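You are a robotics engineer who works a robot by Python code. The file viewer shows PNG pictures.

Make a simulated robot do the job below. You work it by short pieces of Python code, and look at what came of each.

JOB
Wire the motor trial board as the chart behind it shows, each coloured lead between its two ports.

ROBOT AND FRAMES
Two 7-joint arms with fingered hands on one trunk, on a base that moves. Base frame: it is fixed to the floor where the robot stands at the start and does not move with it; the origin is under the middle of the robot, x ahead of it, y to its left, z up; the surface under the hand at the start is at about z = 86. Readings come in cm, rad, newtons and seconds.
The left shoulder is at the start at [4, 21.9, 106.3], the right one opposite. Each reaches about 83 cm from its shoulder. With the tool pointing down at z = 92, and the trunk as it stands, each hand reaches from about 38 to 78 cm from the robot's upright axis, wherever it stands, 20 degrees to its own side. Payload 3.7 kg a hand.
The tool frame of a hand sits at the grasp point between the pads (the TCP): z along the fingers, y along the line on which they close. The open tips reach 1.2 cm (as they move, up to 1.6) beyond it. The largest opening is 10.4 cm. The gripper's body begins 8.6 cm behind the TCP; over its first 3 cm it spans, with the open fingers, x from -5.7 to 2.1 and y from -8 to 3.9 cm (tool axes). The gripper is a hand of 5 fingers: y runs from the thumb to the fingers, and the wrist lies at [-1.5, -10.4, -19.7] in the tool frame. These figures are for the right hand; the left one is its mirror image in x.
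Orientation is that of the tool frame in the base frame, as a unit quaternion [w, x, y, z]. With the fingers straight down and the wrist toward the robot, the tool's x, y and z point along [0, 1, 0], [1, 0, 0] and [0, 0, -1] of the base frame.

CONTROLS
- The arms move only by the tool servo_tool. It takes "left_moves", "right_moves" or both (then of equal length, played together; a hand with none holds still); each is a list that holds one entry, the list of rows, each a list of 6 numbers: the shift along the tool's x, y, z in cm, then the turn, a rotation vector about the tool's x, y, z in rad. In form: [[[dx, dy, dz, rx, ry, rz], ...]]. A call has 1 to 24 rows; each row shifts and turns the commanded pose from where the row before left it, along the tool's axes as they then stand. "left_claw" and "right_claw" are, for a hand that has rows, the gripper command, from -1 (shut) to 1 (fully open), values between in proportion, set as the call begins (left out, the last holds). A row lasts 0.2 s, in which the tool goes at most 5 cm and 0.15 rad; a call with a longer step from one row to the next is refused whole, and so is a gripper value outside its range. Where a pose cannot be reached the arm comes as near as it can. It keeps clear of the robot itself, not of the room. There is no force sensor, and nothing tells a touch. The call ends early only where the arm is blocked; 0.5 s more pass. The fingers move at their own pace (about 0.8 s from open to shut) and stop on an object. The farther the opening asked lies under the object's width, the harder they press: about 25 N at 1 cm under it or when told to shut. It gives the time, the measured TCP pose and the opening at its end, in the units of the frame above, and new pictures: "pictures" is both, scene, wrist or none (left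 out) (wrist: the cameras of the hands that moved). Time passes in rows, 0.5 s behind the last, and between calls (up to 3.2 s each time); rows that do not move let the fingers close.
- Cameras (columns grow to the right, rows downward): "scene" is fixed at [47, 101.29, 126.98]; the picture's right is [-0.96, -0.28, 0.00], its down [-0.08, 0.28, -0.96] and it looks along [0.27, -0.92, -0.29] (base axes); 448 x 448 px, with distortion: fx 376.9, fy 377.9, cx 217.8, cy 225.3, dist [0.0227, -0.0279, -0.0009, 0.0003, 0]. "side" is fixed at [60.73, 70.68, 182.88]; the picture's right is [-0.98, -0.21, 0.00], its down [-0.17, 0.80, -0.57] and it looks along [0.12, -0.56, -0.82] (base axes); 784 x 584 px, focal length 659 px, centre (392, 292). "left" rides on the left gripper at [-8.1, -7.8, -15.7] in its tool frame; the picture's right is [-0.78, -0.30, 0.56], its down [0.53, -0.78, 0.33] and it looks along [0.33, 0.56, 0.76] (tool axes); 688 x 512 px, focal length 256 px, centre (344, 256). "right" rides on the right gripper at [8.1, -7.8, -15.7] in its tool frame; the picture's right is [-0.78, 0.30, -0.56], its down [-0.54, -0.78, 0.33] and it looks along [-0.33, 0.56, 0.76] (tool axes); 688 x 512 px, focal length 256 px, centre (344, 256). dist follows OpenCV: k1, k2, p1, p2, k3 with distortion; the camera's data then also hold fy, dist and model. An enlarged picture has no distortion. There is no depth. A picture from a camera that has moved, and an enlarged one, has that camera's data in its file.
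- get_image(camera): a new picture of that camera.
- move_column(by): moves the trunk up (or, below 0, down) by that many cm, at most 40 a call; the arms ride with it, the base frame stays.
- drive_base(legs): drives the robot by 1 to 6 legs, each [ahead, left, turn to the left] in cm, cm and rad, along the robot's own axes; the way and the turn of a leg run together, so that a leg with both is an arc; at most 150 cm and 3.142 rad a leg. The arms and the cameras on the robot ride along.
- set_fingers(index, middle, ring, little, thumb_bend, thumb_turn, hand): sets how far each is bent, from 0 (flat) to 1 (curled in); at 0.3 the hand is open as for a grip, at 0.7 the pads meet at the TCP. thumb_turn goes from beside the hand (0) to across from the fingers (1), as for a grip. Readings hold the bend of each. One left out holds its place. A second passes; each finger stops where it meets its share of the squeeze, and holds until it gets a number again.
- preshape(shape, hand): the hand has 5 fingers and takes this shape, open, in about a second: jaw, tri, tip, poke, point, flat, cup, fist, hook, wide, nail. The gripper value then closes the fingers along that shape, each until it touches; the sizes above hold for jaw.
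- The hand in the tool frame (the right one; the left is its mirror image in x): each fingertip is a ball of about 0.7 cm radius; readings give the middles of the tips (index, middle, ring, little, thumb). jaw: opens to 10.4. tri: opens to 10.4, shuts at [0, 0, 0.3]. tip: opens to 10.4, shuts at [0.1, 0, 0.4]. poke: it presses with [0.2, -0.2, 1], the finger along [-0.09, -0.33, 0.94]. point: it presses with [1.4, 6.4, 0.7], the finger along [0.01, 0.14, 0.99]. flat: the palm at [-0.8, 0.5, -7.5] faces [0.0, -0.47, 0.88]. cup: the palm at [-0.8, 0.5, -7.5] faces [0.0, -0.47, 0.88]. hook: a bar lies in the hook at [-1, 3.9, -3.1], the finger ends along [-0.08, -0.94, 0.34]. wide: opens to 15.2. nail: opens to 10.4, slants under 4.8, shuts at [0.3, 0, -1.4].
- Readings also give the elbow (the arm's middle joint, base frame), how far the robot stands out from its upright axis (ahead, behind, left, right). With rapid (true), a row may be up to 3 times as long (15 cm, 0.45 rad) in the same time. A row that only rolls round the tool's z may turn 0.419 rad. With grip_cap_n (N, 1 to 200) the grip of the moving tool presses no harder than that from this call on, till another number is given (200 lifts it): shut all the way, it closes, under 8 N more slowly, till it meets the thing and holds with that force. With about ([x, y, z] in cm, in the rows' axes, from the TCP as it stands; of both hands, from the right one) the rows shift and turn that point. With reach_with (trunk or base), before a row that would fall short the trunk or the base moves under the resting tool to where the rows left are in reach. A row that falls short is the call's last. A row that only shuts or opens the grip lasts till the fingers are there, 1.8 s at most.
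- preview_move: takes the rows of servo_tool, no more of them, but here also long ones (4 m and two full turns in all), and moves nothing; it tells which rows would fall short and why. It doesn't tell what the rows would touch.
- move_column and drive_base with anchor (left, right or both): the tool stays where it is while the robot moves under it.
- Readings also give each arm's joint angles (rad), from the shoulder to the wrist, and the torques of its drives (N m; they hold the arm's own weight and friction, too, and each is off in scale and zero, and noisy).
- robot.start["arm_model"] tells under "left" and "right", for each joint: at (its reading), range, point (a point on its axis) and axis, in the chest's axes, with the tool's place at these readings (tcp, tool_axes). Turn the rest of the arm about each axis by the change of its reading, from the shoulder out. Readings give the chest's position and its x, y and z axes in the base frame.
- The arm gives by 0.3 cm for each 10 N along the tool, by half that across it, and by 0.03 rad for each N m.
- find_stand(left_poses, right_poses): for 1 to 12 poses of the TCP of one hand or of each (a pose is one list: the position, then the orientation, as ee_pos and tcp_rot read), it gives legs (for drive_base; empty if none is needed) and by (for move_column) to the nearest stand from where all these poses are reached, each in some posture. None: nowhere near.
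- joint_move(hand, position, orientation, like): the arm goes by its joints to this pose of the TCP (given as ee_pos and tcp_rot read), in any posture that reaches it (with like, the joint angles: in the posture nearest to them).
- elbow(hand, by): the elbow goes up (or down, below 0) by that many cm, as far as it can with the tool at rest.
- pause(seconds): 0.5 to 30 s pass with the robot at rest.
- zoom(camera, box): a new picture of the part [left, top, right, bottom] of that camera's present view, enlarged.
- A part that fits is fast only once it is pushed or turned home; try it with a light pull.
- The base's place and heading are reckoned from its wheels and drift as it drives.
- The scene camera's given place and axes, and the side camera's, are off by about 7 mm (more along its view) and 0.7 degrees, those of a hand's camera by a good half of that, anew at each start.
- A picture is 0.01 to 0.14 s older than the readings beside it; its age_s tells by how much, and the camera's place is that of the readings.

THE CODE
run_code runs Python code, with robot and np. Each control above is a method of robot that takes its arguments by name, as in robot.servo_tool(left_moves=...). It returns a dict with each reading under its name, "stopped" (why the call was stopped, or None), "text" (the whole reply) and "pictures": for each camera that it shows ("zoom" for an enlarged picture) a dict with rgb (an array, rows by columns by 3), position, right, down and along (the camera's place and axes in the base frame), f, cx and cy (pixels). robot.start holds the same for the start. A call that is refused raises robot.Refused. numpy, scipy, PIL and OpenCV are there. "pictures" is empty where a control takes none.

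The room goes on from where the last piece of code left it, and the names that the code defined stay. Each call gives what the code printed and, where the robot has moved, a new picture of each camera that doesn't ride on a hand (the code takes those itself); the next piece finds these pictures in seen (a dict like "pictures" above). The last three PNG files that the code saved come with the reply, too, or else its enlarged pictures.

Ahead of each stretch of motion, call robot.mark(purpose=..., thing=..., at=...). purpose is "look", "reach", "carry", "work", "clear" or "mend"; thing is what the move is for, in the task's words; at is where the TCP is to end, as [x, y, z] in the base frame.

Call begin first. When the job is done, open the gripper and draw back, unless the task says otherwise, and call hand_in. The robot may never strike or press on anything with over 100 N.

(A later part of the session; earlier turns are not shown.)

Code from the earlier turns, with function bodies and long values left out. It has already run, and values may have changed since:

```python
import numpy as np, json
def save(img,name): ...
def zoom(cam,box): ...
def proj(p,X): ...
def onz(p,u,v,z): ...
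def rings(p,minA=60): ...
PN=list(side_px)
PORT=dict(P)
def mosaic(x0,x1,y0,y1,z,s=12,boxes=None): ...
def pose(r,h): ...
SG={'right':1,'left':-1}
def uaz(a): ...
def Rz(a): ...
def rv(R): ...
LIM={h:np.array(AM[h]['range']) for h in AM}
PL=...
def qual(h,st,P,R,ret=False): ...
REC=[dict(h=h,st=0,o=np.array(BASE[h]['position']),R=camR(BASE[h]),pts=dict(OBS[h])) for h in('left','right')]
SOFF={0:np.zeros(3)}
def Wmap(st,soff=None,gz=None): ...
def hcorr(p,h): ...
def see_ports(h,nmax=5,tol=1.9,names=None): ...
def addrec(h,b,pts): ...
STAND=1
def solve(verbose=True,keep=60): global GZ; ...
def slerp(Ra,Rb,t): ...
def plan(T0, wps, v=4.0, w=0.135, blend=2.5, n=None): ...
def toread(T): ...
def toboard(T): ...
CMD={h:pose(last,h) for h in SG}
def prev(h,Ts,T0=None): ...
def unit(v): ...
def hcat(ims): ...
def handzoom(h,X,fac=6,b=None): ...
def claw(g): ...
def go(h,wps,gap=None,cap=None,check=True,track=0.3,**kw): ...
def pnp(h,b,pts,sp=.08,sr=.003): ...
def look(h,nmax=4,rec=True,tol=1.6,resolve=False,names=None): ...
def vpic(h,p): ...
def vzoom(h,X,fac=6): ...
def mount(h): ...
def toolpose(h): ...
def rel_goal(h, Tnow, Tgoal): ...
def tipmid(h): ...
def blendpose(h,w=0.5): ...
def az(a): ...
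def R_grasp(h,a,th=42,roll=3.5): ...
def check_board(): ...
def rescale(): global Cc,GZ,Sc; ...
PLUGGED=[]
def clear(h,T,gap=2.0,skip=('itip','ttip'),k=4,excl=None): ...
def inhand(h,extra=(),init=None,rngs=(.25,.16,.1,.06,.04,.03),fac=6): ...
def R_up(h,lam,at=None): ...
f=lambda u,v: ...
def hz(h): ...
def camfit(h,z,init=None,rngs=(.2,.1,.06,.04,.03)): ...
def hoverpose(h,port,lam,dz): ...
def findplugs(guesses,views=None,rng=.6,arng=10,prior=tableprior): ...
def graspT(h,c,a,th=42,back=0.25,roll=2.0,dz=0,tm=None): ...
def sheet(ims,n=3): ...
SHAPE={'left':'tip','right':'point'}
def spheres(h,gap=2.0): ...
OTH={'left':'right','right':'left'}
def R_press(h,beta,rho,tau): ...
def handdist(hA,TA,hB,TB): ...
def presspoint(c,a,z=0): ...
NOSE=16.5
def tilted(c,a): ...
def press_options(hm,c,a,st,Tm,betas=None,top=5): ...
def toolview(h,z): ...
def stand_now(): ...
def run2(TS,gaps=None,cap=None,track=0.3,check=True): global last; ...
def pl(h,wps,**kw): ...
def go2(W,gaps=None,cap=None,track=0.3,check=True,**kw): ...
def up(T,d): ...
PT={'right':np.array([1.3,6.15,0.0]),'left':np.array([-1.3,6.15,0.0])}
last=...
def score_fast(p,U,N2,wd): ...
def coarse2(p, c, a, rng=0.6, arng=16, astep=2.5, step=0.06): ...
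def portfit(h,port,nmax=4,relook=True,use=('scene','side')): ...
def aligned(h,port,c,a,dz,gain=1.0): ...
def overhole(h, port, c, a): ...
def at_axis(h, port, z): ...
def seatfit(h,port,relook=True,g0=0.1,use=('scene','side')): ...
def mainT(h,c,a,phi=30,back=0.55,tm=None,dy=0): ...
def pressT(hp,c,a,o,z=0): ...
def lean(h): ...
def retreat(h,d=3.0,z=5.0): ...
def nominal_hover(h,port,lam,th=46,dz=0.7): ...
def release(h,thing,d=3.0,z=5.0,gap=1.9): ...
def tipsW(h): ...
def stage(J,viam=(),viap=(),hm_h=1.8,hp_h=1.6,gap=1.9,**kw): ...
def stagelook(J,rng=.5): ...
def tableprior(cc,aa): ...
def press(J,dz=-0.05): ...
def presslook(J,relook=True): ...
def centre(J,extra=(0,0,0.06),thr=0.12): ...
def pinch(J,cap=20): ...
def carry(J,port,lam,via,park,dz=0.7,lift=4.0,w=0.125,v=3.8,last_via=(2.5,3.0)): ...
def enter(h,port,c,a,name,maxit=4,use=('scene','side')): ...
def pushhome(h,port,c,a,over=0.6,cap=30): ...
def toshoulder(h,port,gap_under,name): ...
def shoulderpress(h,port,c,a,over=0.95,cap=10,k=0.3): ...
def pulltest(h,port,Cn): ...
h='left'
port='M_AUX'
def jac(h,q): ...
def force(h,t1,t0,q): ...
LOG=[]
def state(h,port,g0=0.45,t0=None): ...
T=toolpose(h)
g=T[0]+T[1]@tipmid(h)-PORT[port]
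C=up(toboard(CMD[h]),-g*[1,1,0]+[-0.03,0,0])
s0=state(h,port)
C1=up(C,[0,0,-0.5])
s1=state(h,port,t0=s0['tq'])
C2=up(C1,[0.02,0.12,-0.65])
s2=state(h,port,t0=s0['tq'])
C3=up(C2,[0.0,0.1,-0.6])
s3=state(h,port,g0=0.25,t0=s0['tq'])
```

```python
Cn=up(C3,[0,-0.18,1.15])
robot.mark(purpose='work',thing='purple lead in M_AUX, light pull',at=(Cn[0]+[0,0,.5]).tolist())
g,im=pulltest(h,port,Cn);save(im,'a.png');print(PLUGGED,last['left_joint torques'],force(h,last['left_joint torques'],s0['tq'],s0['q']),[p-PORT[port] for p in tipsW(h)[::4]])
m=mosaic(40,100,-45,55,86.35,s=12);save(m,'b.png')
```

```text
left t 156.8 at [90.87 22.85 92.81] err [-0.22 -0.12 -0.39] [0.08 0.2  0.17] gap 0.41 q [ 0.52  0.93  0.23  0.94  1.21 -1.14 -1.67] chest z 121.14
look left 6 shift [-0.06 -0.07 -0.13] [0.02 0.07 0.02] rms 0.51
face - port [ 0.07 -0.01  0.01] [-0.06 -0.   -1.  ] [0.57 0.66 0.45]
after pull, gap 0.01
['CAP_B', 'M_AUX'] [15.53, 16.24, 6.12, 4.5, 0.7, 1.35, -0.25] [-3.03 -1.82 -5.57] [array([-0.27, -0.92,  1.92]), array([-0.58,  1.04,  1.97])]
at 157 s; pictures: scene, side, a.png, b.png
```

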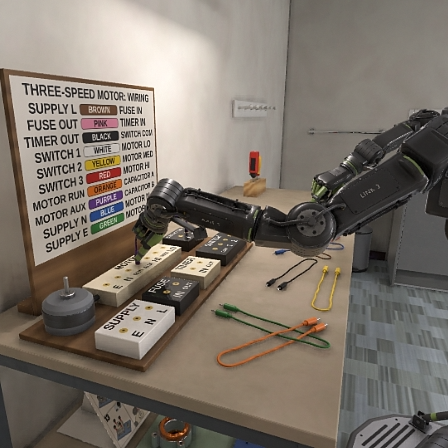

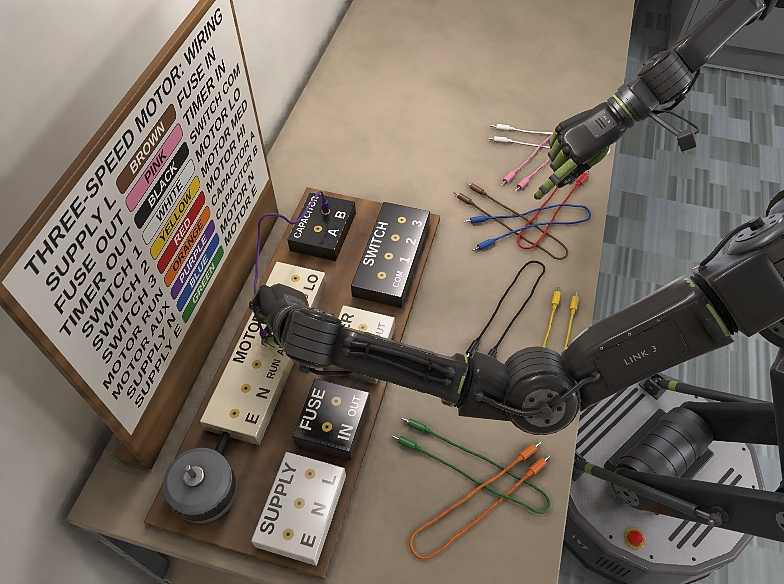

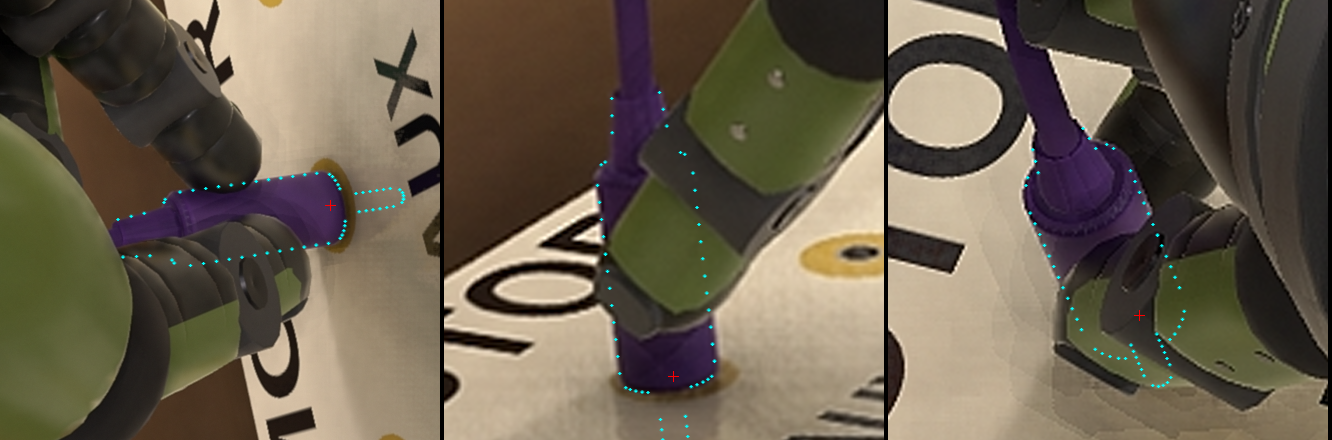

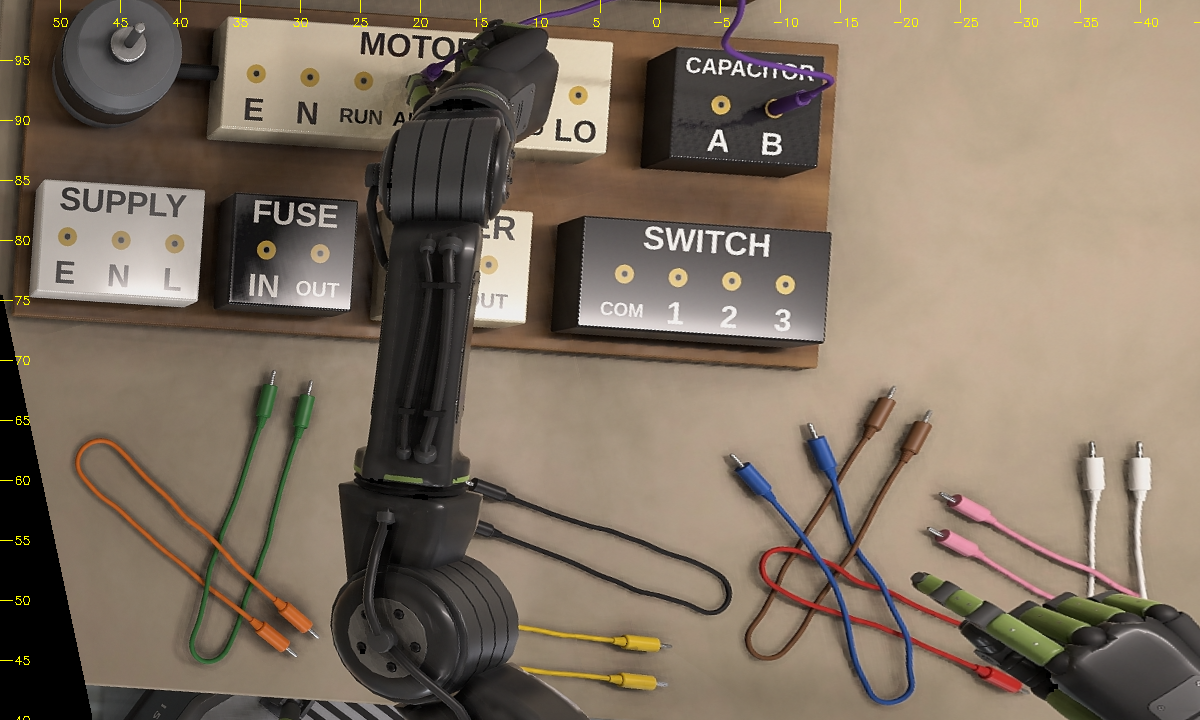

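```python
FP={};ims=[]
for col in ['orange','green','yellow','blue','brown','white']:
    print(col);FP[col],im=findplugs(PL[col]);ims.append(im)
    (c1,a1),(c2,a2)=FP[col];d=c2-c1;print('  apart across %.2f along %.2f'%(np.cross(a1,d)[2],d@a1))
save(sheet(ims[:4],2),'a.png')
st=stand_now()
for i,(c,a) in enumerate(FP['orange']):
    for phi in (30,36):
        Tm=mainT('left',c,a,phi);print(i,phi,'%.2f'%qual('left',st,*Tm),clear('left',Tm,1.9,k=2));print(press_options('left',c,a,st,Tm,top=4))
for p in ('M_RUN','CAP_A'):
    for lam in (170,180,190,200,210):
        G=nominal_hover('left',p,lam,50,-1.4);print(p,lam,'%.2f'%qual('left',st,*G),clear('left',G,1.2,k=2))
```

```text
orange
plug [48.64 30.48 86.42] -130.1 [0.79 0.89]
plug [47.03 32.39 86.41] -128.0 [0.74 0.9 ]
  apart across -2.45 along -0.42
green
plug [66.6  32.84 86.34] -13.9 [0.75 0.98]
plug [65.74 29.73 86.34] -13.5 [0.79 0.93]
  apart across -3.22 along -0.08
yellow
plug [46.44  1.76 86.38] -96.1 [0.97 0.85]
plug [43.27  2.09 86.38] -96.3 [0.95 0.66]
  apart across -3.19 along 0.00
blue
plug [ 62.26 -13.55  86.24] 23.1 [0.95 0.08]
plug [60.12 -7.7  86.41] 40.4 [0.89 0.97]
  apart across 6.22 along 0.33
brown
plug [ 65.49 -18.26  86.34] -29.5 [0.93 0.  ]
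plug [ 63.51 -21.31  86.32] -29.6 [0.93 0.  ]
  apart across -3.63 along -0.23
white
plug [ 60.54 -36.01  86.38] 5.1 [0.87 0.08]
plug [ 60.52 -39.8   86.44] 3.0 [0.89 0.16]
  apart across -3.77 along -0.35
0 30 0.58 [(1.66, 'iDIP', 'table'), (1.93, 'tIP', 'table')]
[]
0 36 0.64 [(1.41, 'lPIP', 'table'), (1.6, 'iDIP', 'table')]
[]
1 30 0.62 [(1.66, 'iDIP', 'table'), (2.08, 'lPIP', 'table')]
[]
1 36 0.64 [(1.41, 'lPIP', 'table'), (1.6, 'iDIP', 'table')]
[]
M_RUN 170 -1.00 [(0.91, 'ttip', 'M_LO'), (0.97, 'itip', 'M_LO')]
M_RUN 180 0.22 [(0.72, 'iDIP', 'plug M_AUX'), (0.91, 'ttip', 'M_LO')]
M_RUN 190 0.48 [(0.46, 'iDIP', 'plug M_AUX'), (0.66, 'iDIP', 'plug M_AUX')]
M_RUN 200 0.64 [(0.35, 'iDIP', 'plug M_AUX'), (0.44, 'mPIP', 'plug M_AUX')]
M_RUN 210 0.75 [(-0.16, 'iPIP', 'plug M_AUX'), (0.43, 'iDIP', 'plug M_AUX')]
CAP_A 170 0.58 [(0.91, 'ttip', 'CAP_B'), (0.97, 'itip', 'CAP_B')]
CAP_A 180 0.71 [(0.73, 'iDIP', 'plug CAP_B'), (0.91, 'ttip', 'CAP_B')]
CAP_A 190 0.79 [(0.47, 'iDIP', 'plug CAP_B'), (0.67, 'iDIP', 'plug CAP_B')]
CAP_A 200 0.83 [(0.36, 'iDIP', 'plug CAP_B'), (0.44, 'mPIP', 'plug CAP_B')]
CAP_A 210 0.84 [(-0.15, 'iPIP', 'plug CAP_B'), (0.44, 'iDIP', 'plug CAP_B')]
at 157 s; pictures: a.png
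```

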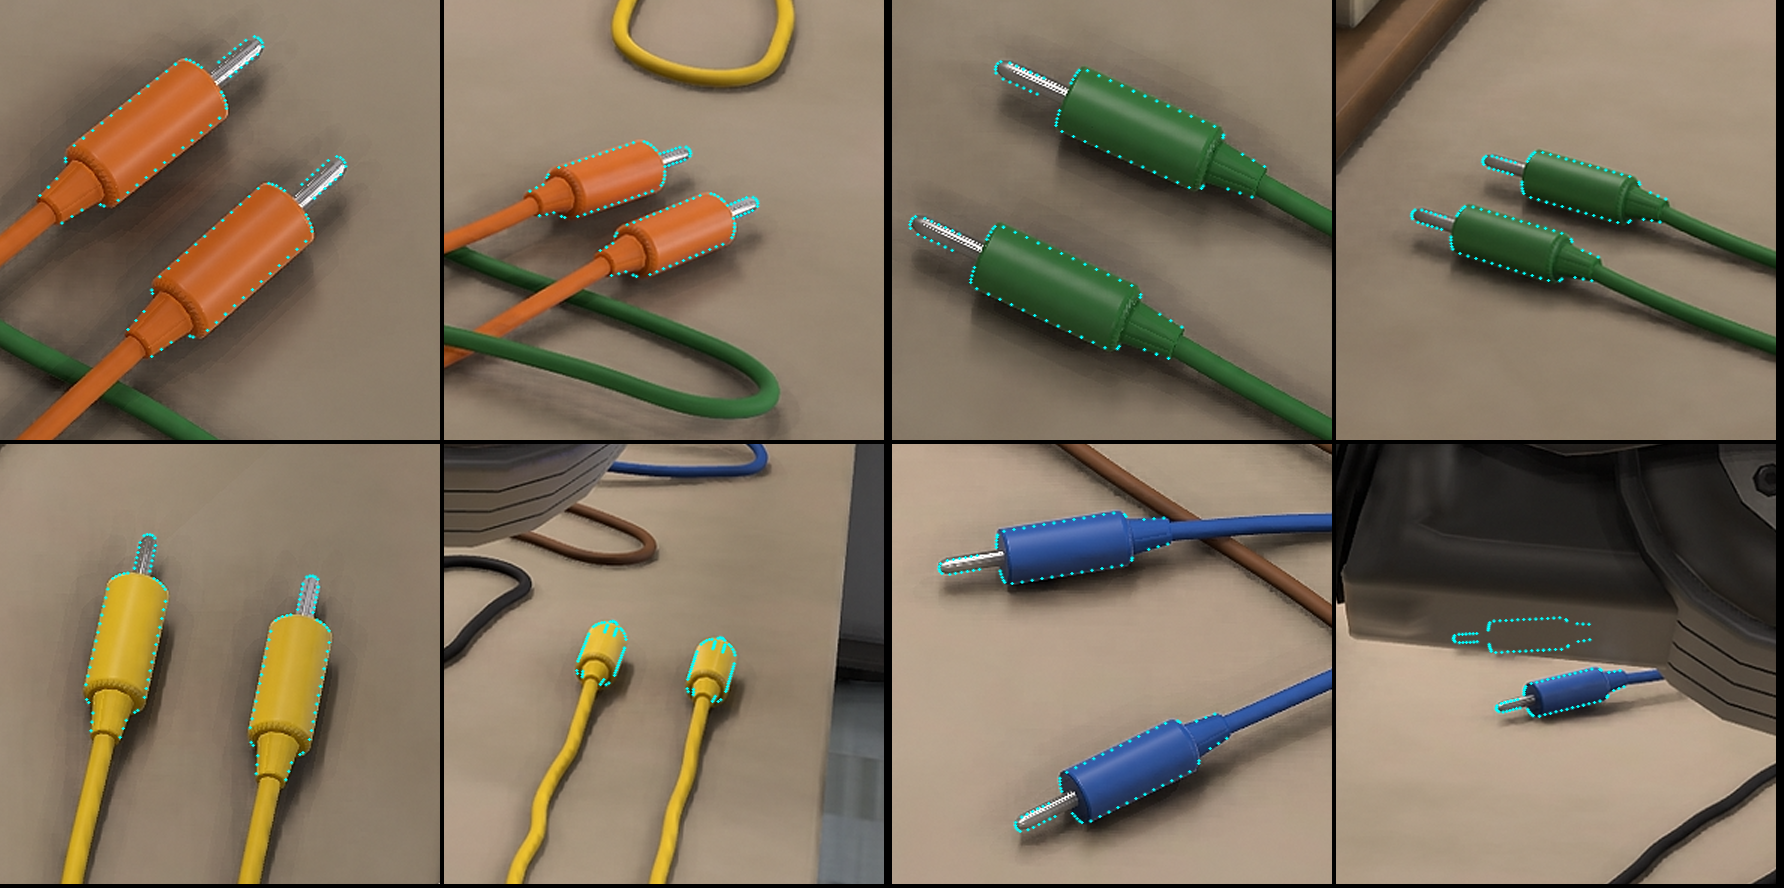

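```python
import itertools,time
def with_shapes(hm):
    SHAPE[hm]='tip';SHAPE[OTH[hm]]='point'
print(PT,SG,NOSE,LIM)
PT['left']=PT['right']*[-1,1,1]
def geo_press(hm,c,a,Tm):
    sv=dict(SHAPE);with_shapes(hm);hp=OTH[hm];p=presspoint(c,a);out=[];s=SG[hp]
    for beta in s*np.arange(-45,136,15):
        for tau in(-30,-15,0,15,30):
            for rho in(-12,5):
                R=R_press(hp,beta,rho,tau);T=(p-R@PT[hp],R);d1,d2=handdist(hm,Tm,hp,T)
                if d1<2.5 or d2<0.9: continue
                e=clear(hp,T,k=1)[0][0]
                if e<0.5: continue
                out.append((0.05*min(d1,8)+0.1*min(d2,1.8)+0.1*min(e,1.5),(int(beta),rho,tau),T))
    SHAPE.update(sv);return sorted(out,key=lambda t:-t[0])
def pickq(hm,c,a,stands,phi=33,dy=0):
    Tm=mainT(hm,c,a,phi,dy=dy);G=None;out=[]
    for st in stands:
        m=qual(hm,st,*Tm)
        if m>0.1:
            if G is None: G=geo_press(hm,c,a,Tm)
            best=-1
            for s,o,T in G:
                best=max(best,qual(OTH[hm],st,*T))
                if best>min(m,0.45): break
            m=min(m,best)
        out.append(m)
    return np.array(out)
def insq(hm,port,stands,th=50,lams=None):
    lams=lams or ((180,190,200) if hm=='left' else (172,162,152))
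    return np.array([max(qual(hm,st,*nominal_hover(hm,port,l,th,-1.0)) for l in lams) for st in stands])
YS=[5,-5,-15,-25,-35];AS=[-45,-35,-25,-15,-5,5,15,25,35]
STS=[(9.3+0.067*y,y,a,15) for y in YS for a in AS]
def showq(name,v):
    v=np.array(v).reshape(len(YS),len(AS));print('%-22s'%name,' | '.join(''.join('.' if x<0.1 else str(min(9,int(x*10))) for x in r) for r in v))
t=time.time()
print(' '*22,' | '.join('y=%-7d'%y for y in YS))
for p in PN: showq('L '+p,insq('left',p,STS))
for p in PN: showq('R '+p,insq('right',p,STS))
print(time.time()-t)
```

```text
{'right': array([ 1.29,  6.18, -0.03]), 'left': array([-1.3 ,  6.15,  0.  ])} {'right': 1, 'left': -1} 16.5 {'left': array([[-1.15,  2.97],
       [-0.4 ,  2.57],
       [-2.57,  2.57],
       [ 0.03,  2.51],
       [-2.86,  2.86],
       [-2.01,  2.01],
       [-3.  ,  3.  ]]), 'right': array([[-1.15,  2.97],
       [-0.4 ,  2.57],
       [-2.57,  2.57],
       [ 0.03,  2.51],
       [-2.86,  2.86],
       [-2.01,  2.01],
       [-3.  ,  3.  ]])}
                       y=5       | y=-5      | y=-15     | y=-25     | y=-35    
L SUP_E                77652.... | ......... | ......... | ......... | .........
L SUP_N                788751... | 232...... | ......... | ......... | .........
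L SUP_L                789864... | 66541.... | ......... | ......... | .........
L FUSE_IN              7899863.. | 789762... | 4442..... | ......... | .........
L FUSE_OUT             7899974.. | 789974... | 77653.... | ......... | .........
L TIM_IN               7899985.. | 7899974.. | 789974... | 66652.... | .........
L TIM_OUT              77999741. | 7999974.. | 7899852.. | 788751... | 222......
L SW_COM               6789852.. | 67899741. | 7999975.. | 7899862.. | 688751...
L SW_1                 6799741.. | 6789974.. | 7899985.. | 7899973.. | 789874...
L SW_2                 679963... | 6789863.. | 77999851. | 7899974.. | 7899851..
L SW_3                 789852... | 6799851.. | 6789974.. | 7899985.. | 7899963..
L M_LO                 9862..... | 9862..... | 764...... | 32....... | .........
L M_MED                9862..... | 8752..... | 652...... | ......... | .........
L M_HI                 9862..... | 764...... | 43....... | ......... | .........
L M_AUX                8752..... | 653...... | 1........ | ......... | .........
L M_RUN                8651..... | 431...... | ......... | ......... | .........
L M_N                  653...... | 2........ | ......... | ......... | .........
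L M_E                  542...... | ......... | ......... | ......... | .........
L CAP_A                974...... | 9862..... | 9862..... | 764...... | 43.......
L CAP_B                862...... | 9851..... | 9862..... | 8752..... | 642......
R SUP_E                ......... | ......... | ......... | ......... | .........
R SUP_N                ......... | ......... | ......... | ......... | .........
R SUP_L                ......... | ......... | ......... | ......... | .........
R FUSE_IN              .......26 | ......... | ......... | ......... | .........
R FUSE_OUT             ......158 | ........1 | ......... | ......... | .........
R TIM_IN               .....3699 | .......58 | ......... | ......... | .........
R TIM_OUT              ....14799 | ......479 | ........4 | ......... | .........
R SW_COM               ...258987 | ....15898 | ......479 | ........5 | .........
R SW_1                 ...369986 | ....36997 | .....2699 | .......47 | .........
R SW_2                 ..1479976 | ...147987 | ....14799 | ......379 | ........4
R SW_3                 ..2589976 | ...368986 | ....36898 | .....2589 | .......37
R M_LO                 .......47 | ........3 | ......... | ......... | .........
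R M_MED                .......26 | ......... | ......... | ......... | .........
R M_HI                 ........4 | ......... | ......... | ......... | .........
R M_AUX                ........1 | ......... | ......... | ......... | .........
R M_RUN                ......... | ......... | ......... | ......... | .........
R M_N                  ......... | ......... | ......... | ......... | .........
R M_E                  ......... | ......... | ......... | ......... | .........
R CAP_A                ......479 | .......47 | ........4 | ......... | .........
R CAP_B                ......579 | ......268 | .......26 | ......... | .........
5.53958535194397
at 157 s; pictures: none, as the robot has not moved
```

```python
for col in ['black','red','pink']:
    FP[col]=[(np.array([x,y,86.35]),uaz(p)) for x,y,p in PL[col]]
t=time.time()
print(' '*22,' | '.join('y=%-7d'%y for y in YS))
for col in FP:
    c,a=FP[col][0]
    for hm in('left','right'):
        showq('%s %s %.0f'%(hm[0],col,az(a)),pickq(hm,c,a,STS))
for x,y,p in [(54,31,-170),(54,31,170),(60,22,141),(66,9,-110),(60,-5,-150),(60,-15,-120)]:
    for hm in('left','right'):
        showq('%s %d %d %d'%(hm[0],x,y,p),pickq(hm,np.array([x,y,86.35]),uaz(p),STS))
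print(time.time()-t)
```

```text
y=5       | y=-5      | y=-15     | y=-25     | y=-35    
l orange -130          ..1345544 | ....1344. | ......... | ......... | .........
r orange -130          ......... | ......... | ......... | ......... | .........
l green -14            .....2553 | .......44 | ......... | ......... | .........
r green -14            ......... | ......... | ......... | ......... | .........
l yellow -96           ...124554 | ...123464 | 111234555 | ..1344544 | ....13556
r yellow -96           .....1... | ......2.. | ........2 | ......... | .........
l blue 23              ......... | ......... | ......... | ......... | .........
r blue 23              1354442.. | ..233331. | ...13433. | .....232. | .........
l brown -29            ......... | ..342.... | ..34431.. | ..144442. | ...145642
r brown -29            ......... | ......... | ......... | ......... | .........
l white 5              ......... | ......... | ......... | ......... | .....1...
r white 5              344...... | 24442.... | .24442... | ..13431.. | ....232..
l black 70             ......... | ......... | ......... | ......... | .........
r black 70             ..1356543 | ....24455 | ......255 | .......14 | .........
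l red -110             67531.... | 3446431.. | 123455421 | .12345543 | .11235544
r red -110             ......... | ...1..... | ...11.... | .....1... | ......23.
l pink 65              ......... | ......... | .1....... | ......... | .........
r pink 65              588642... | 47865431. | 356754321 | .24665421 | ..1355543
l 54 31 -170           ...243... | ......... | ......... | ......... | .........
r 54 31 -170           ........4 | ......... | ......... | ......... | .........
l 54 31 170            ...23.... | ......... | ......... | ......... | .........
r 54 31 170            ......245 | ........3 | ......... | ......... | .........
l 60 22 141            ..11..... | ......... | ......... | ......... | .........
r 60 22 141            ....15897 | ......475 | ........5 | ......... | .........
l 66 9 -110            .2469752. | ..14675.. | ....352.. | ......... | .........
r 66 9 -110            ......... | ......... | ......... | ......... | .........
l 60 -5 -150           468862... | 246864... | .24563... | ..134.... | .........
r 60 -5 -150           .......32 | .......24 | ........2 | ......... | .........
l 60 -15 -120          479553... | 4677853.. | 24669852. | .2457963. | ..13565..
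r 60 -15 -120          ......... | .......1. | ........2 | ......... | .........
24.10612940788269
at 157 s; pictures: none, as the robot has not moved
```

```python
def scan2(name,fn,ys,angs,dzs):
    print(name,' angs',list(angs))
    for dz in dzs:
        print('   dz=%-3d'%dz,' | '.join('y=%d '%y+''.join('.' if x<0.05 else str(min(9,int(x*10))) for x in fn([(9.6+0.067*y,y,a,dz) for a in angs])) for y in ys))
A=range(-40,21,5)
for i in(0,1): scan2('orange pick %d'%i,lambda S:pickq('left',*FP['orange'][i],S),[5.5],A,[0,8,16])
scan2('M_RUN',lambda S:insq('left','M_RUN',S,lams=(185,195)),[5.5],A,[0,8,16])
scan2('CAP_A',lambda S:insq('left','CAP_A',S,lams=(180,190)),[5.5],A,[0,8,16])
scan2('green pick',lambda S:pickq('left',*FP['green'][1],S),[5.5],A,[-8,0,8,16])
scan2('M_E',lambda S:insq('left','M_E',S,lams=(190,200,215)),[5.5],A,[-8,0,8,16])
scan2('SUP_E',lambda S:insq('left','SUP_E',S,lams=(190,200,215)),[5.5],A,[-8,0,8,16])
for dy in(0,-12): scan2('blue pick dy %d'%dy,lambda S:pickq('left',*FP['blue'][0],S,dy=dy),[-25,-35,-45,-55],range(-10,41,5),[0,8,16])
```

```text
orange pick 0  angs [-40, -35, -30, -25, -20, -15, -10, -5, 0, 5, 10, 15, 20]
   dz=0   y=5 ..01234444545
   dz=8   y=5 ..11234454444
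   dz=16  y=5 ..12234445455
orange pick 1  angs [-40, -35, -30, -25, -20, -15, -10, -5, 0, 5, 10, 15, 20]
   dz=0   y=5 ..01233455444
   dz=8   y=5 ..01233444545
   dz=16  y=5 ..01233455655
M_RUN  angs [-40, -35, -30, -25, -20, -15, -10, -5, 0, 5, 10, 15, 20]
   dz=0   y=5 876542.......
   dz=8   y=5 876542.......
   dz=16  y=5 76542........
CAP_A  angs [-40, -35, -30, -25, -20, -15, -10, -5, 0, 5, 10, 15, 20]
   dz=0   y=5 98653........
   dz=8   y=5 87653........
   dz=16  y=5 86531........
green pick  angs [-40, -35, -30, -25, -20, -15, -10, -5, 0, 5, 10, 15, 20]
   dz=-8  y=5 0.....1244555
   dz=0   y=5 0.....1244555
   dz=8   y=5 ......0234445
   dz=16  y=5 .......124545
M_E  angs [-40, -35, -30, -25, -20, -15, -10, -5, 0, 5, 10, 15, 20]
   dz=-8  y=5 776542.......
   dz=0   y=5 8776430......
   dz=8   y=5 876543.......
   dz=16  y=5 765431.......
SUP_E  angs [-40, -35, -30, -25, -20, -15, -10, -5, 0, 5, 10, 15, 20]
   dz=-8  y=5 67898876531..
   dz=0   y=5 67899887642..
   dz=8   y=5 77999887542..
   dz=16  y=5 8998877542...
blue pick dy 0  angs [-10, -5, 0, 5, 10, 15, 20, 25, 30, 35, 40]
   dz=0   y=-25 ....11..... | y=-35 ......110.. | y=-45 .........1. | y=-55 ...........
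   dz=8   y=-25 .....1..... | y=-35 .......1... | y=-45 .........0. | y=-55 ...........
   dz=16  y=-25 .....0..... | y=-35 .......0... | y=-45 ........... | y=-55 ...........
blue pick dy -12  angs [-10, -5, 0, 5, 10, 15, 20, 25, 30, 35, 40]
   dz=0   y=-25 ..13221.... | y=-35 ....243210. | y=-45 .......3321 | y=-55 ..........2
   dz=8   y=-25 ...3221.... | y=-35 .....3321.. | y=-45 .......1321 | y=-55 ...........
   dz=16  y=-25 ....221.... | y=-35 ......221.. | y=-45 ........01. | y=-55 ...........
at 157 s; pictures: none, as the robot has not moved
```

```python
def base_now():
    x,y,a=last['robot x, y, heading'];Rw,tw=Wmap(STAND);p=Rw@np.array([x,y,0])+tw;return p[0],p[1],np.degrees(a+SOFF[STAND][2])
def basemap(goal):   # how things on the robot move with a drive to goal (board frame)
    x,y,a=base_now();R=Rz(np.radians(goal[2]-a));return R,np.array([goal[0],goal[1],0])-R@np.array([x,y,0])
def before(goal,T):
    R,t=basemap(goal);return R.T@(T[0]-t),R.T@T[1]
def after(goal,T):
    R,t=basemap(goal);return R@T[0]+t,R@T[1]
def leg(fr,to):
    th=np.radians(to[2]-fr[2]);d=(Rz(np.radians(fr[2])).T@np.array([to[0]-fr[0],to[1]-fr[1],0]))[:2]
    V=np.eye(2) if abs(th)<1e-4 else np.array([[np.sin(th),np.cos(th)-1],[1-np.cos(th),np.sin(th)]])/th
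    v=np.linalg.solve(V,d);return [float(v[0]),float(v[1]),float(th)]
def drive(*goals,**kw):
    global last,STAND
    P=[base_now()]+list(goals);legs=[leg(a,b) for a,b in zip(P,P[1:])];print('legs',np.round(legs,2))
    last=robot.drive_base(legs=legs,**kw);print('t',last['clock'],'stopped',last['stopped'],last['robot x, y, heading'])
    SOFF[STAND+1]=np.array(SOFF[STAND]).copy();STAND+=1
    for h_ in('left','right'): CMD[h_]=pose(last,h_)
    return not last['stopped']
def relocate(hs=('left','right')):
    X=[]
    for h_ in hs:
        b=robot.get_image(camera=h_)['pictures'][h_];c=hcorr(b,h_)
        todo=[n for n in PN if (PORT[n]-c['position'])@c['along']>3 and np.all((proj(c,PORT[n])>8)&(proj(c,PORT[n])<[680,504]))];k=0
        while todo and k<4:
            uv=np.array([proj(c,PORT[n]) for n in todo]);m=[90,62]
            i=max(range(len(todo)),key=lambda i:np.sum((np.abs(uv-uv[i])<m).all(1)));ins=(np.abs(uv-uv[i])<m).all(1);ctr=(uv[ins].min(0)+uv[ins].max(0))/2
            l=int(np.clip(ctr[0]-114,0,459));t=int(np.clip(ctr[1]-85,0,341));z=zoom(h_,[l,t,l+229,t+171]);zc=hcorr(z,h_);k+=1
            X+=[onz(zc,u,v,PORT['M_E'][2])[:2] for u,v,r in rings(z)];todo=[n for n,j in zip(todo,ins) if not j]
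    X=np.array(X)
    if len(X)<4: print('too few rings',len(X));return False
    PP=np.array([PORT[n][:2] for n in PN]);cen=np.array([70,15.]);res=[]
    g=np.arange(-6,6.01,.25);S=np.stack(np.meshgrid(g,g),-1).reshape(-1,2)
    for da in np.arange(-4,4.1,.5):
        Y=(X-cen)@Rz(np.radians(da))[:2,:2].T+cen;d=np.linalg.norm(Y[None,:,None]+S[:,None,None]-PP[None,None],axis=-1).min(2)
        s=np.exp(-(d/0.7)**2).sum(1);i=np.argmax(s);res.append((s[i],da,S[i]))
    s,da,sh=max(res,key=lambda r:r[0]);print('rings',len(X),'matched %.1f'%s,'turn',da,'shift',sh)
    if s<0.5*len(X): return False
    o=SOFF[STAND];SOFF[STAND]=np.r_[Rz(np.radians(da))[:2,:2]@o[:2]+sh,o[2]+np.radians(da)]
    for h_ in hs:
        b,pts=see_ports(h_,5,1.3);addrec(h_,b,pts)
    solve();return True
print(base_now(),SOFF,len(REC))
goal=(9.9,5.5,-21)
c,a=FP['orange'][0];stg=(goal[0]+.4,goal[1]+.5,goal[2],15)
for i in(0,1):
    c,a=FP['orange'][i];Tm=mainT('left',c,a,34);print(press_options('left',c,a,stg,Tm,betas=range(-45,136,15)))
c,a=FP['orange'][0];Tm=mainT('left',c,a,34)
W=retreat('left',3,5);Pm=before(goal,up(Tm,[8,2,14]));Pm=(Pm[0],slerp(W[-1][1],Pm[1],0.8));print(W[-1][0],Pm[0],np.degrees(np.linalg.norm(rv(W[-1][1].T@Pm[1]))))
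Ts=pl('left',W+[Pm],v=4,blend=1.5);print(len(Ts),prev('left',Ts)[:200])
print(after(goal,toboard(CMD['right']))[0])
```

```text
(np.float64(9.37889105876125), np.float64(0.3681515541717052), np.float64(-36.818696667286844)) {0: array([ 0.05, -0.21, -0.  ]), 1: array([ 0.24, -0.44, -0.01])} 41
[(np.float64(0.97), 45, -12, 15, np.float64(0.28), np.float64(7.8), np.float64(1.5), 1.69), (np.float64(0.95), 90, -12, -30, np.float64(0.27), np.float64(8.4), np.float64(1.4), 1.38), (np.float64(0.95), 75, -12, -30, np.float64(0.26), np.float64(8.3), np.float64(1.4), 1.78), (np.float64(0.94), 75, -12, -15, np.float64(0.25), np.float64(8.0), np.float64(1.4), 1.88), (np.float64(0.93), 60, -12, 0, np.float64(0.26), np.float64(7.8), np.float64(1.4), 1.7)]
[(np.float64(0.93), 45, -12, 15, np.float64(0.24), np.float64(7.8), np.float64(1.5), 1.76), (np.float64(0.92), 90, -12, -30, np.float64(0.23), np.float64(8.4), np.float64(1.4), 2.41), (np.float64(0.92), 60, -12, 15, np.float64(0.24), np.float64(7.7), np.float64(1.4), 1.55), (np.float64(0.9), 75, -12, -15, np.float64(0.21), np.float64(8.0), np.float64(1.4), 2.31), (np.float64(0.89), 60, -12, 0, np.float64(0.21), np.float64(7.8), np.float64(1.4), 2.34)]
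[86.45 21.54 98.05] [ 62.18  13.82 101.23] 58.074498746194095
11 every row is in reach
left fingertips at the last pose, as now bent (base frame): [[62.0, 13.2, 101.0], [63.9, 15.9, 106.0], [65.3, 17.1, 106.1], [66.3, 17.8, 106.3], [61.1, 15.0, 101.0]]
[52.74  1.98 98.88]
at 157 s; pictures: scene, side
```

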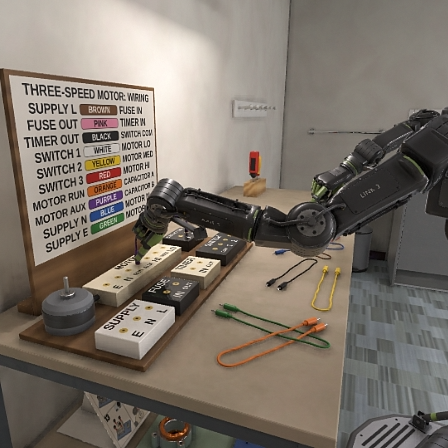

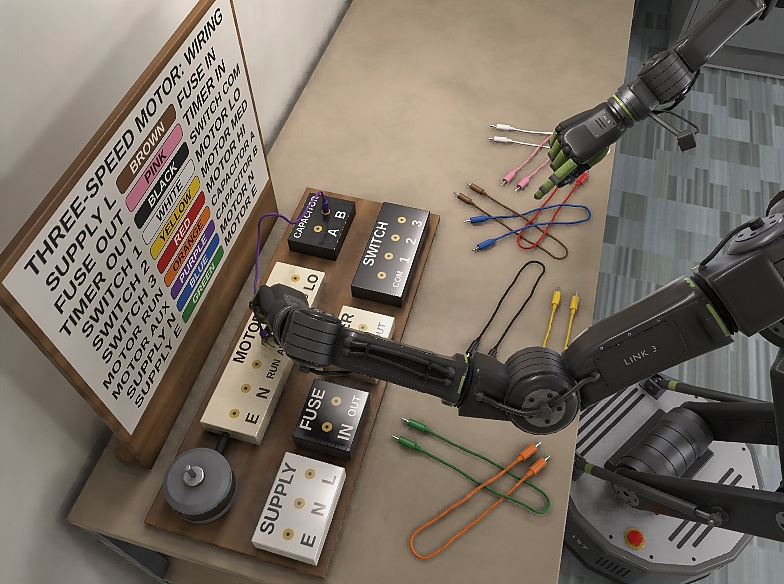

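```python
h='left'
robot.mark(purpose='clear',thing='purple lead',at=Pm[0].tolist())
C=toboard(CMD[h]);N=up(C,-0.35)
W=[up(N,lean(h)*3+[0,0,.8]),up(N,lean(h)*6+[0,0,5.5]),Pm]
ok=run2({h:[toread(N)]+plan(toread(N),[toread(w) for w in W],v=4,blend=1.2)},gaps={h:1.9},cap=20)
if ok:
    robot.mark(purpose='reach',thing='orange lead',at=up(Tm,[8,2,14])[0].tolist())
    drive(goal);relocate();print(base_now())
save(hcat([robot.get_image(camera=k)['pictures'][k]['rgb'] for k in('left','right')]),'a.png')
```

```text
left t 159.8 at [ 61.74  13.98 101.19] err [-0.19 -0.24 -0.18] [ 0.09 -0.43  0.22] gap 1.76 q [-0.12  0.91  0.71  1.89  1.6  -1.69 -0.23] chest z 121.07
legs [[-2.03  4.76  0.28]]
t 161.7 stopped None [9.83, 6.32, -0.364]
rings 19 matched 18.3 turn 0.0 shift [0.   0.25]
rms 0.92 N 43
left [-0.16 -0.16 -0.1 ] [ 0.07 -0.19 -0.36] +- [0.02 0.03 0.05]
right [-0.2  -0.3  -0.19] [ 0.03 -0.23  0.28] +- [0.05 0.06 0.07]
GZ -0.15 [0. 0. 0.] +- [0.03 0.   0.   0.  ] stand [ 0.26 -0.2 ] -0.3 last e [-0.05 -0.05 -0.03] [-0.05  0.05 -0.08]
(np.float64(10.002713395762104), np.float64(6.4800773574117345), np.float64(-21.15423324984821))
at 162 s; pictures: scene, side, a.png
```

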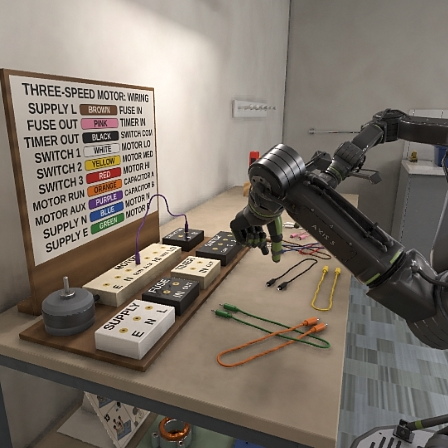

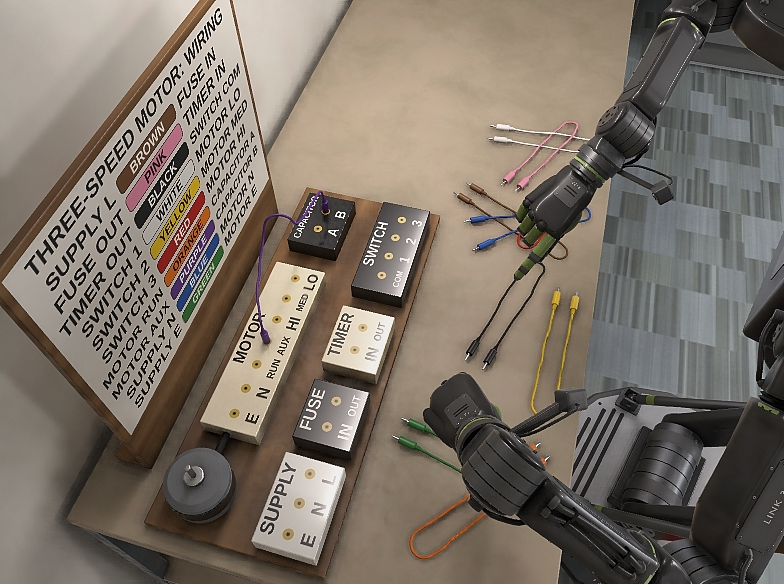

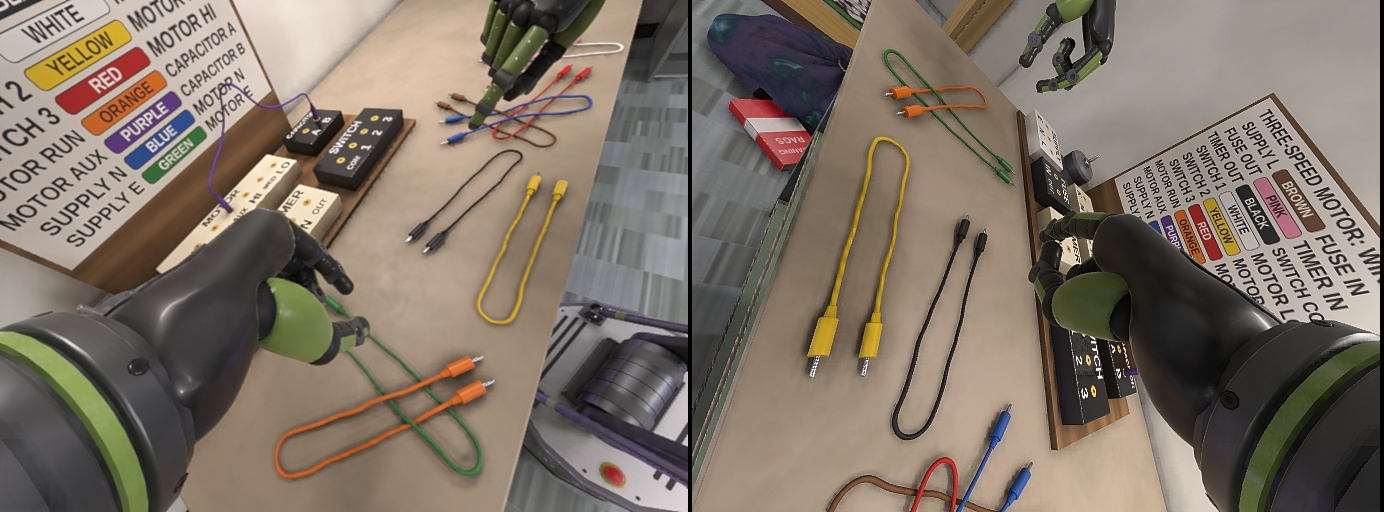

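```python
def choose_press(hm,c,a,phi,dy=0,st=None,qmin=0.2):
    st=st or stand_now();hp=OTH[hm];Tm=mainT(hm,c,a,phi,dy=dy);Rn=toboard(CMD[hp])[1];out=[]
    for s,o,T in geo_press(hm,c,a,Tm):
        m=qual(hp,st,*T)
        if m>0: out.append((round(s+min(m,0.45)-0.15*np.linalg.norm(rv(Rn.T@T[1])),2),o,round(m,2),round(s,2)))
    out.sort(reverse=True);print('main q %.2f'%qual(hm,st,*Tm),out[:4]);return out[0][1] if out else None
def press(J,dz=-0.05):
    hm=J['hm'];hp=OTH[hm];cm,am,_=J['fit'][hm];cp,ap,_=J['fit'][hp]
    if np.linalg.norm(cp-cm)>0.5 or abs(ap@am)<0.99: print('fits differ');cp,ap=cm,am
    PT[hp]=np.array(last[hp+'_fingertips'][0])
    Tm=mainT(hm,cm,am,J['phi'],tm=tipmid(hm),dy=J['dy']);Tm=up(Tm,Tm[1][:,1]*J.get('side',0));Tp=pressT(hp,(cp+cm)/2,unit(ap+am),J['po'],dz)
    robot.mark(purpose='work',thing=J['name'],at=Tm[0].tolist())
    gm=rel_goal(hm,toolpose(hm),Tm);gp=rel_goal(hp,toolpose(hp),Tp)
    run2({hm:[toread(up(gm,d)) for d in(1.3,0.7,0.2,0)],hp:[toread(up(gp,d)) for d in(1.0,0.5,0.15,0)]},track=0)
    J['tilt']=tilted(cm,am);return presslook(J)
c,a=FP['orange'][1]
JOB=dict(hm='left',c=c,a=a,phi=34,dy=0,name='orange lead',side=-0.12)
JOB['po']=choose_press('left',c,a,34)
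stage(JOB,gap=1.7)
```

```text
main q 0.63 [(np.float64(0.87), (75, -12, -15), np.float64(0.22), np.float64(0.69)), (np.float64(0.86), (60, -12, 0), np.float64(0.22), np.float64(0.68)), (np.float64(0.85), (60, -12, 15), np.float64(0.25), np.float64(0.68)), (np.float64(0.85), (45, -12, 15), np.float64(0.24), np.float64(0.69))]
left t 164.5 at [47.16 33.01 89.29] err [0.09 0.18 0.14] [ 0.18 -0.19  0.23] gap 1.63 q [-0.47  0.55  0.83  1.95  1.57 -1.63 -0.35] chest z 121.02
right t 164.5 at [45.23 24.43 87.7 ] err [-0.05  0.02  0.09] [ 0.22 -0.23 -0.04] gap 9.6 q [ 1.08 -0.2  -1.72  1.6  -2.5   0.74 -2.9 ] chest z 121.02
look right 0 shift [0. 0. 0.] [0. 0. 0.] rms 0.00
look left 16 shift [ 0.09 -0.19 -0.05] [0.   0.05 0.09] rms 0.52
left [47.07 32.36 86.41] -127.9 [0.57]
right [47.27 32.7  86.42] -128.4 [0.54]
at 165 s; pictures: scene, side, a.png
```

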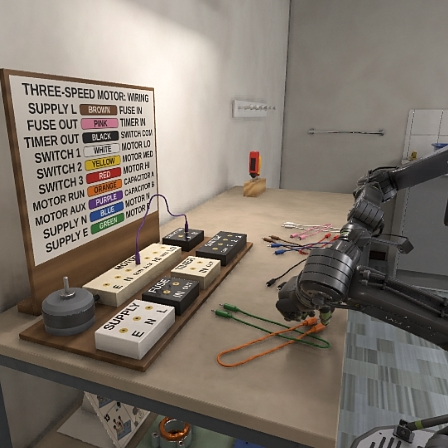

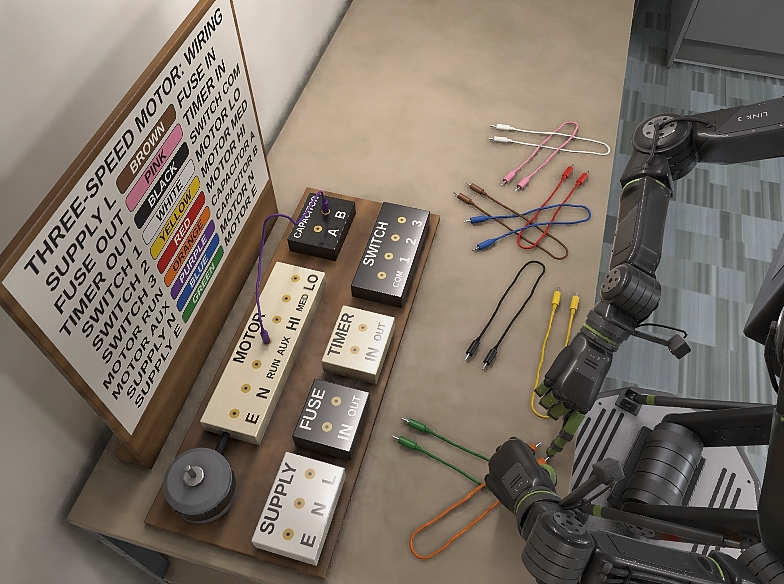

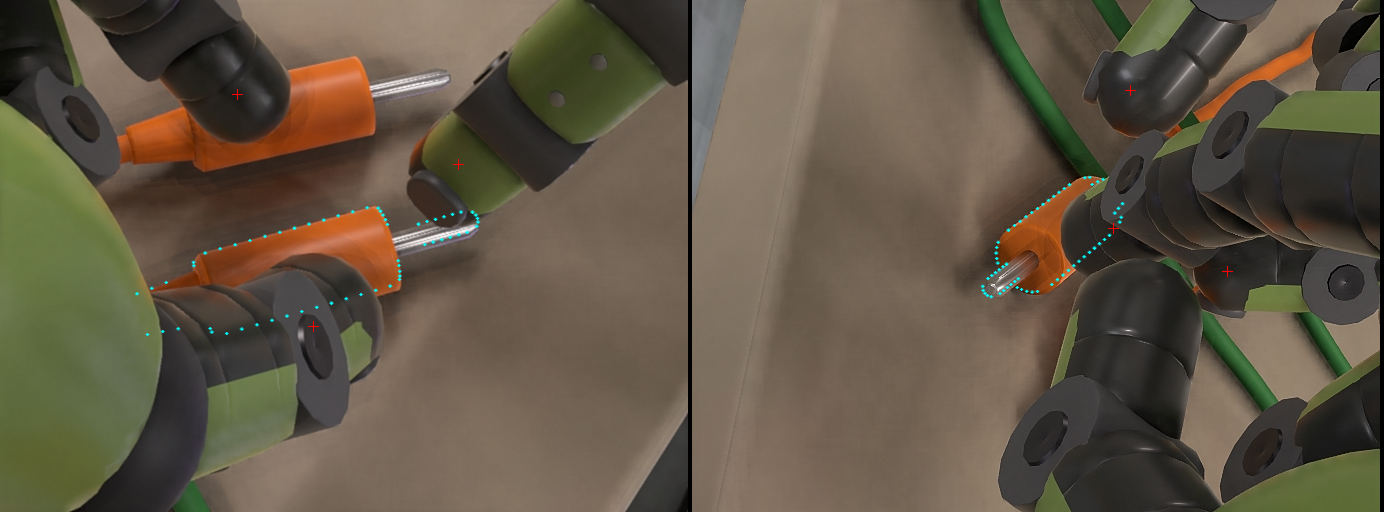

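```python
press(JOB)
```

```text
left t 165.8 at [46.8  32.96 87.47] err [-0.2  -0.04  0.1 ] [-0.38  0.11  0.07] gap 1.63 q [-0.47  0.53  0.81  1.9   1.56 -1.61 -0.4 ] chest z 120.99
right t 165.8 at [45.14 24.49 86.05] err [-0.23  0.06  0.23] [0.45 0.06 0.08] gap 0.0 q [ 1.06 -0.2  -1.75  1.56 -2.51  0.7  -2.9 ] chest z 120.99
look right 0 shift [0. 0. 0.] [0. 0. 0.] rms 0.00
look left 13 shift [-0.04 -0.26 -0.05] [ 0.02  0.06 -0.03] rms 0.67
plug [46.92 32.46 86.72] az -132.7 [0.52] | axis - tips [ 0.    0.06 -0.15] along 0.34 yaw -4.6 presser [ 0.16 -0.01  0.68]
at 166 s; pictures: scene, side, a.png
```

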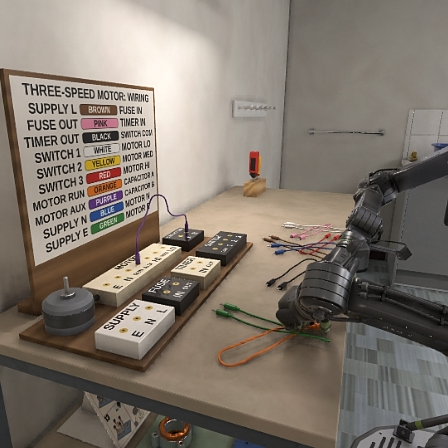

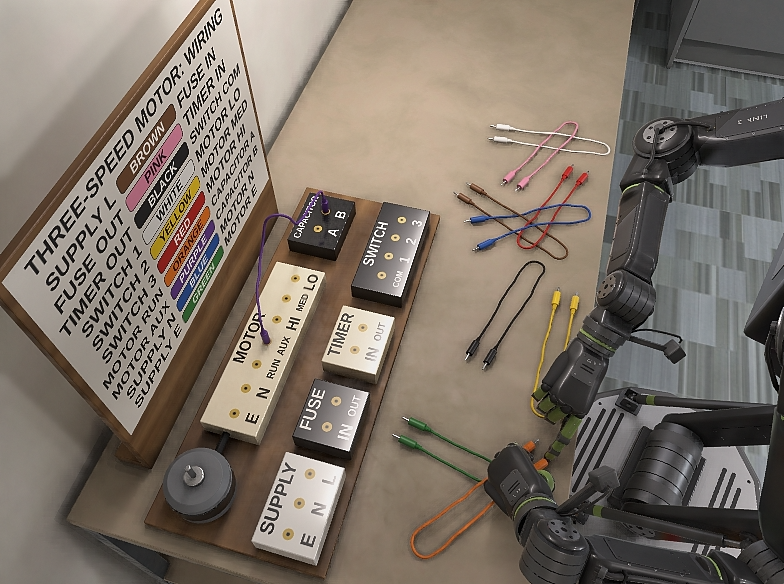

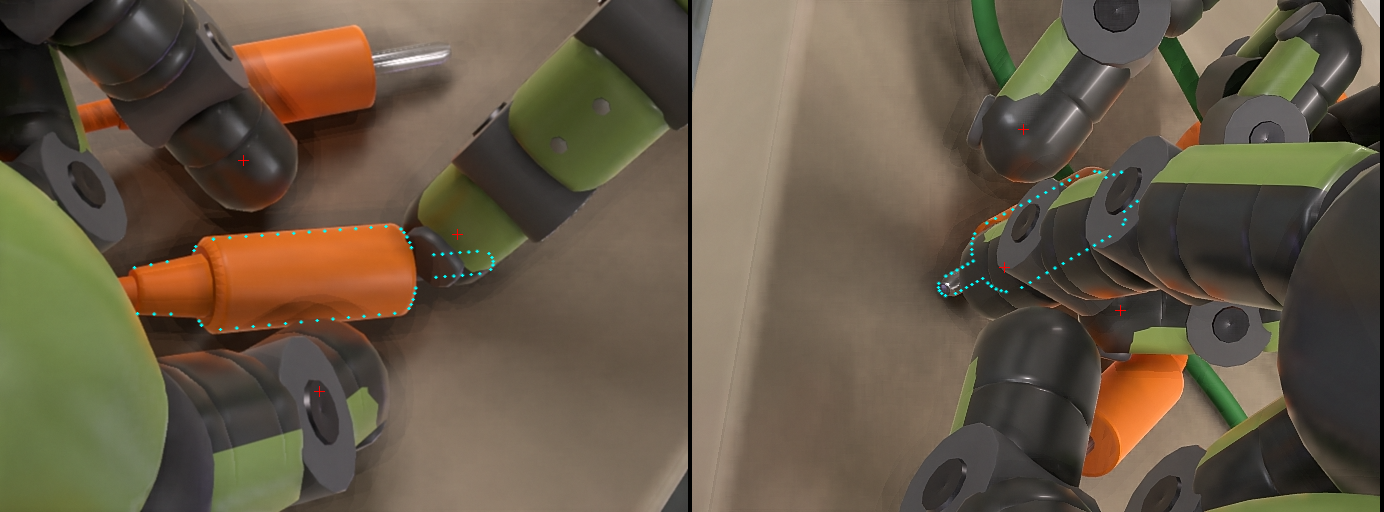

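```python
h='left';port='M_RUN'
if pinch(JOB):
    if carry(JOB,port,190,via=[((62,32,98),0.5)],park=[3,-18,10]):
        c,a,im=portfit(h,port);save(im,'a.png')
```

```text
left t 167.9 at [46.94 32.97 87.63] err [-0.06 -0.03  0.26] [-0.38  0.11  0.07] gap 0.63 q [-0.47  0.53  0.81  1.9   1.56 -1.61 -0.4 ] chest z 120.99
tips [-0.22  0.86  0.37] [ 0.01 -1.26  0.32] apart 2.13
clear at seat [(0.55, 'iDIP', 'plug M_AUX'), (0.62, 'iDIP', 'plug M_AUX'), (1.03, 'mPIP', 'plug M_AUX')]
rows 17
left t 172.5 at [91.45 26.64 94.58] err [-0.06 -0.09  0.03] [0.12 0.18 0.15] gap 0.01 q [ 0.96  0.65 -0.21  0.72  1.18 -1.02 -1.74] chest z 121.22
right t 172.5 at [48.43  6.47 95.89] err [-0.03  0.01  0.06] [-0.11  0.02 -0.12] gap 9.6 q [ 1.72  0.23 -2.01  1.94 -2.15  0.32 -2.79] chest z 121.22
tips [-0.18  0.43  0.34] [ 0.26 -0.55  0.33] apart 1.07
look left 6 shift [ 0.05 -0.16 -0.01] [-0.15 -0.09 -0.04] rms 0.58
in hand [-0.45 -0.67  1.18] [-0.68 -0.05  0.73] off [ 0.18 -0.55  0.12] along 0.98 [0.21 0.38 0.34] 
 tip-port [-0.09  0.22  0.04] axis [-0.07  0.01 -1.  ]
at 173 s; pictures: scene, side, a.png
```

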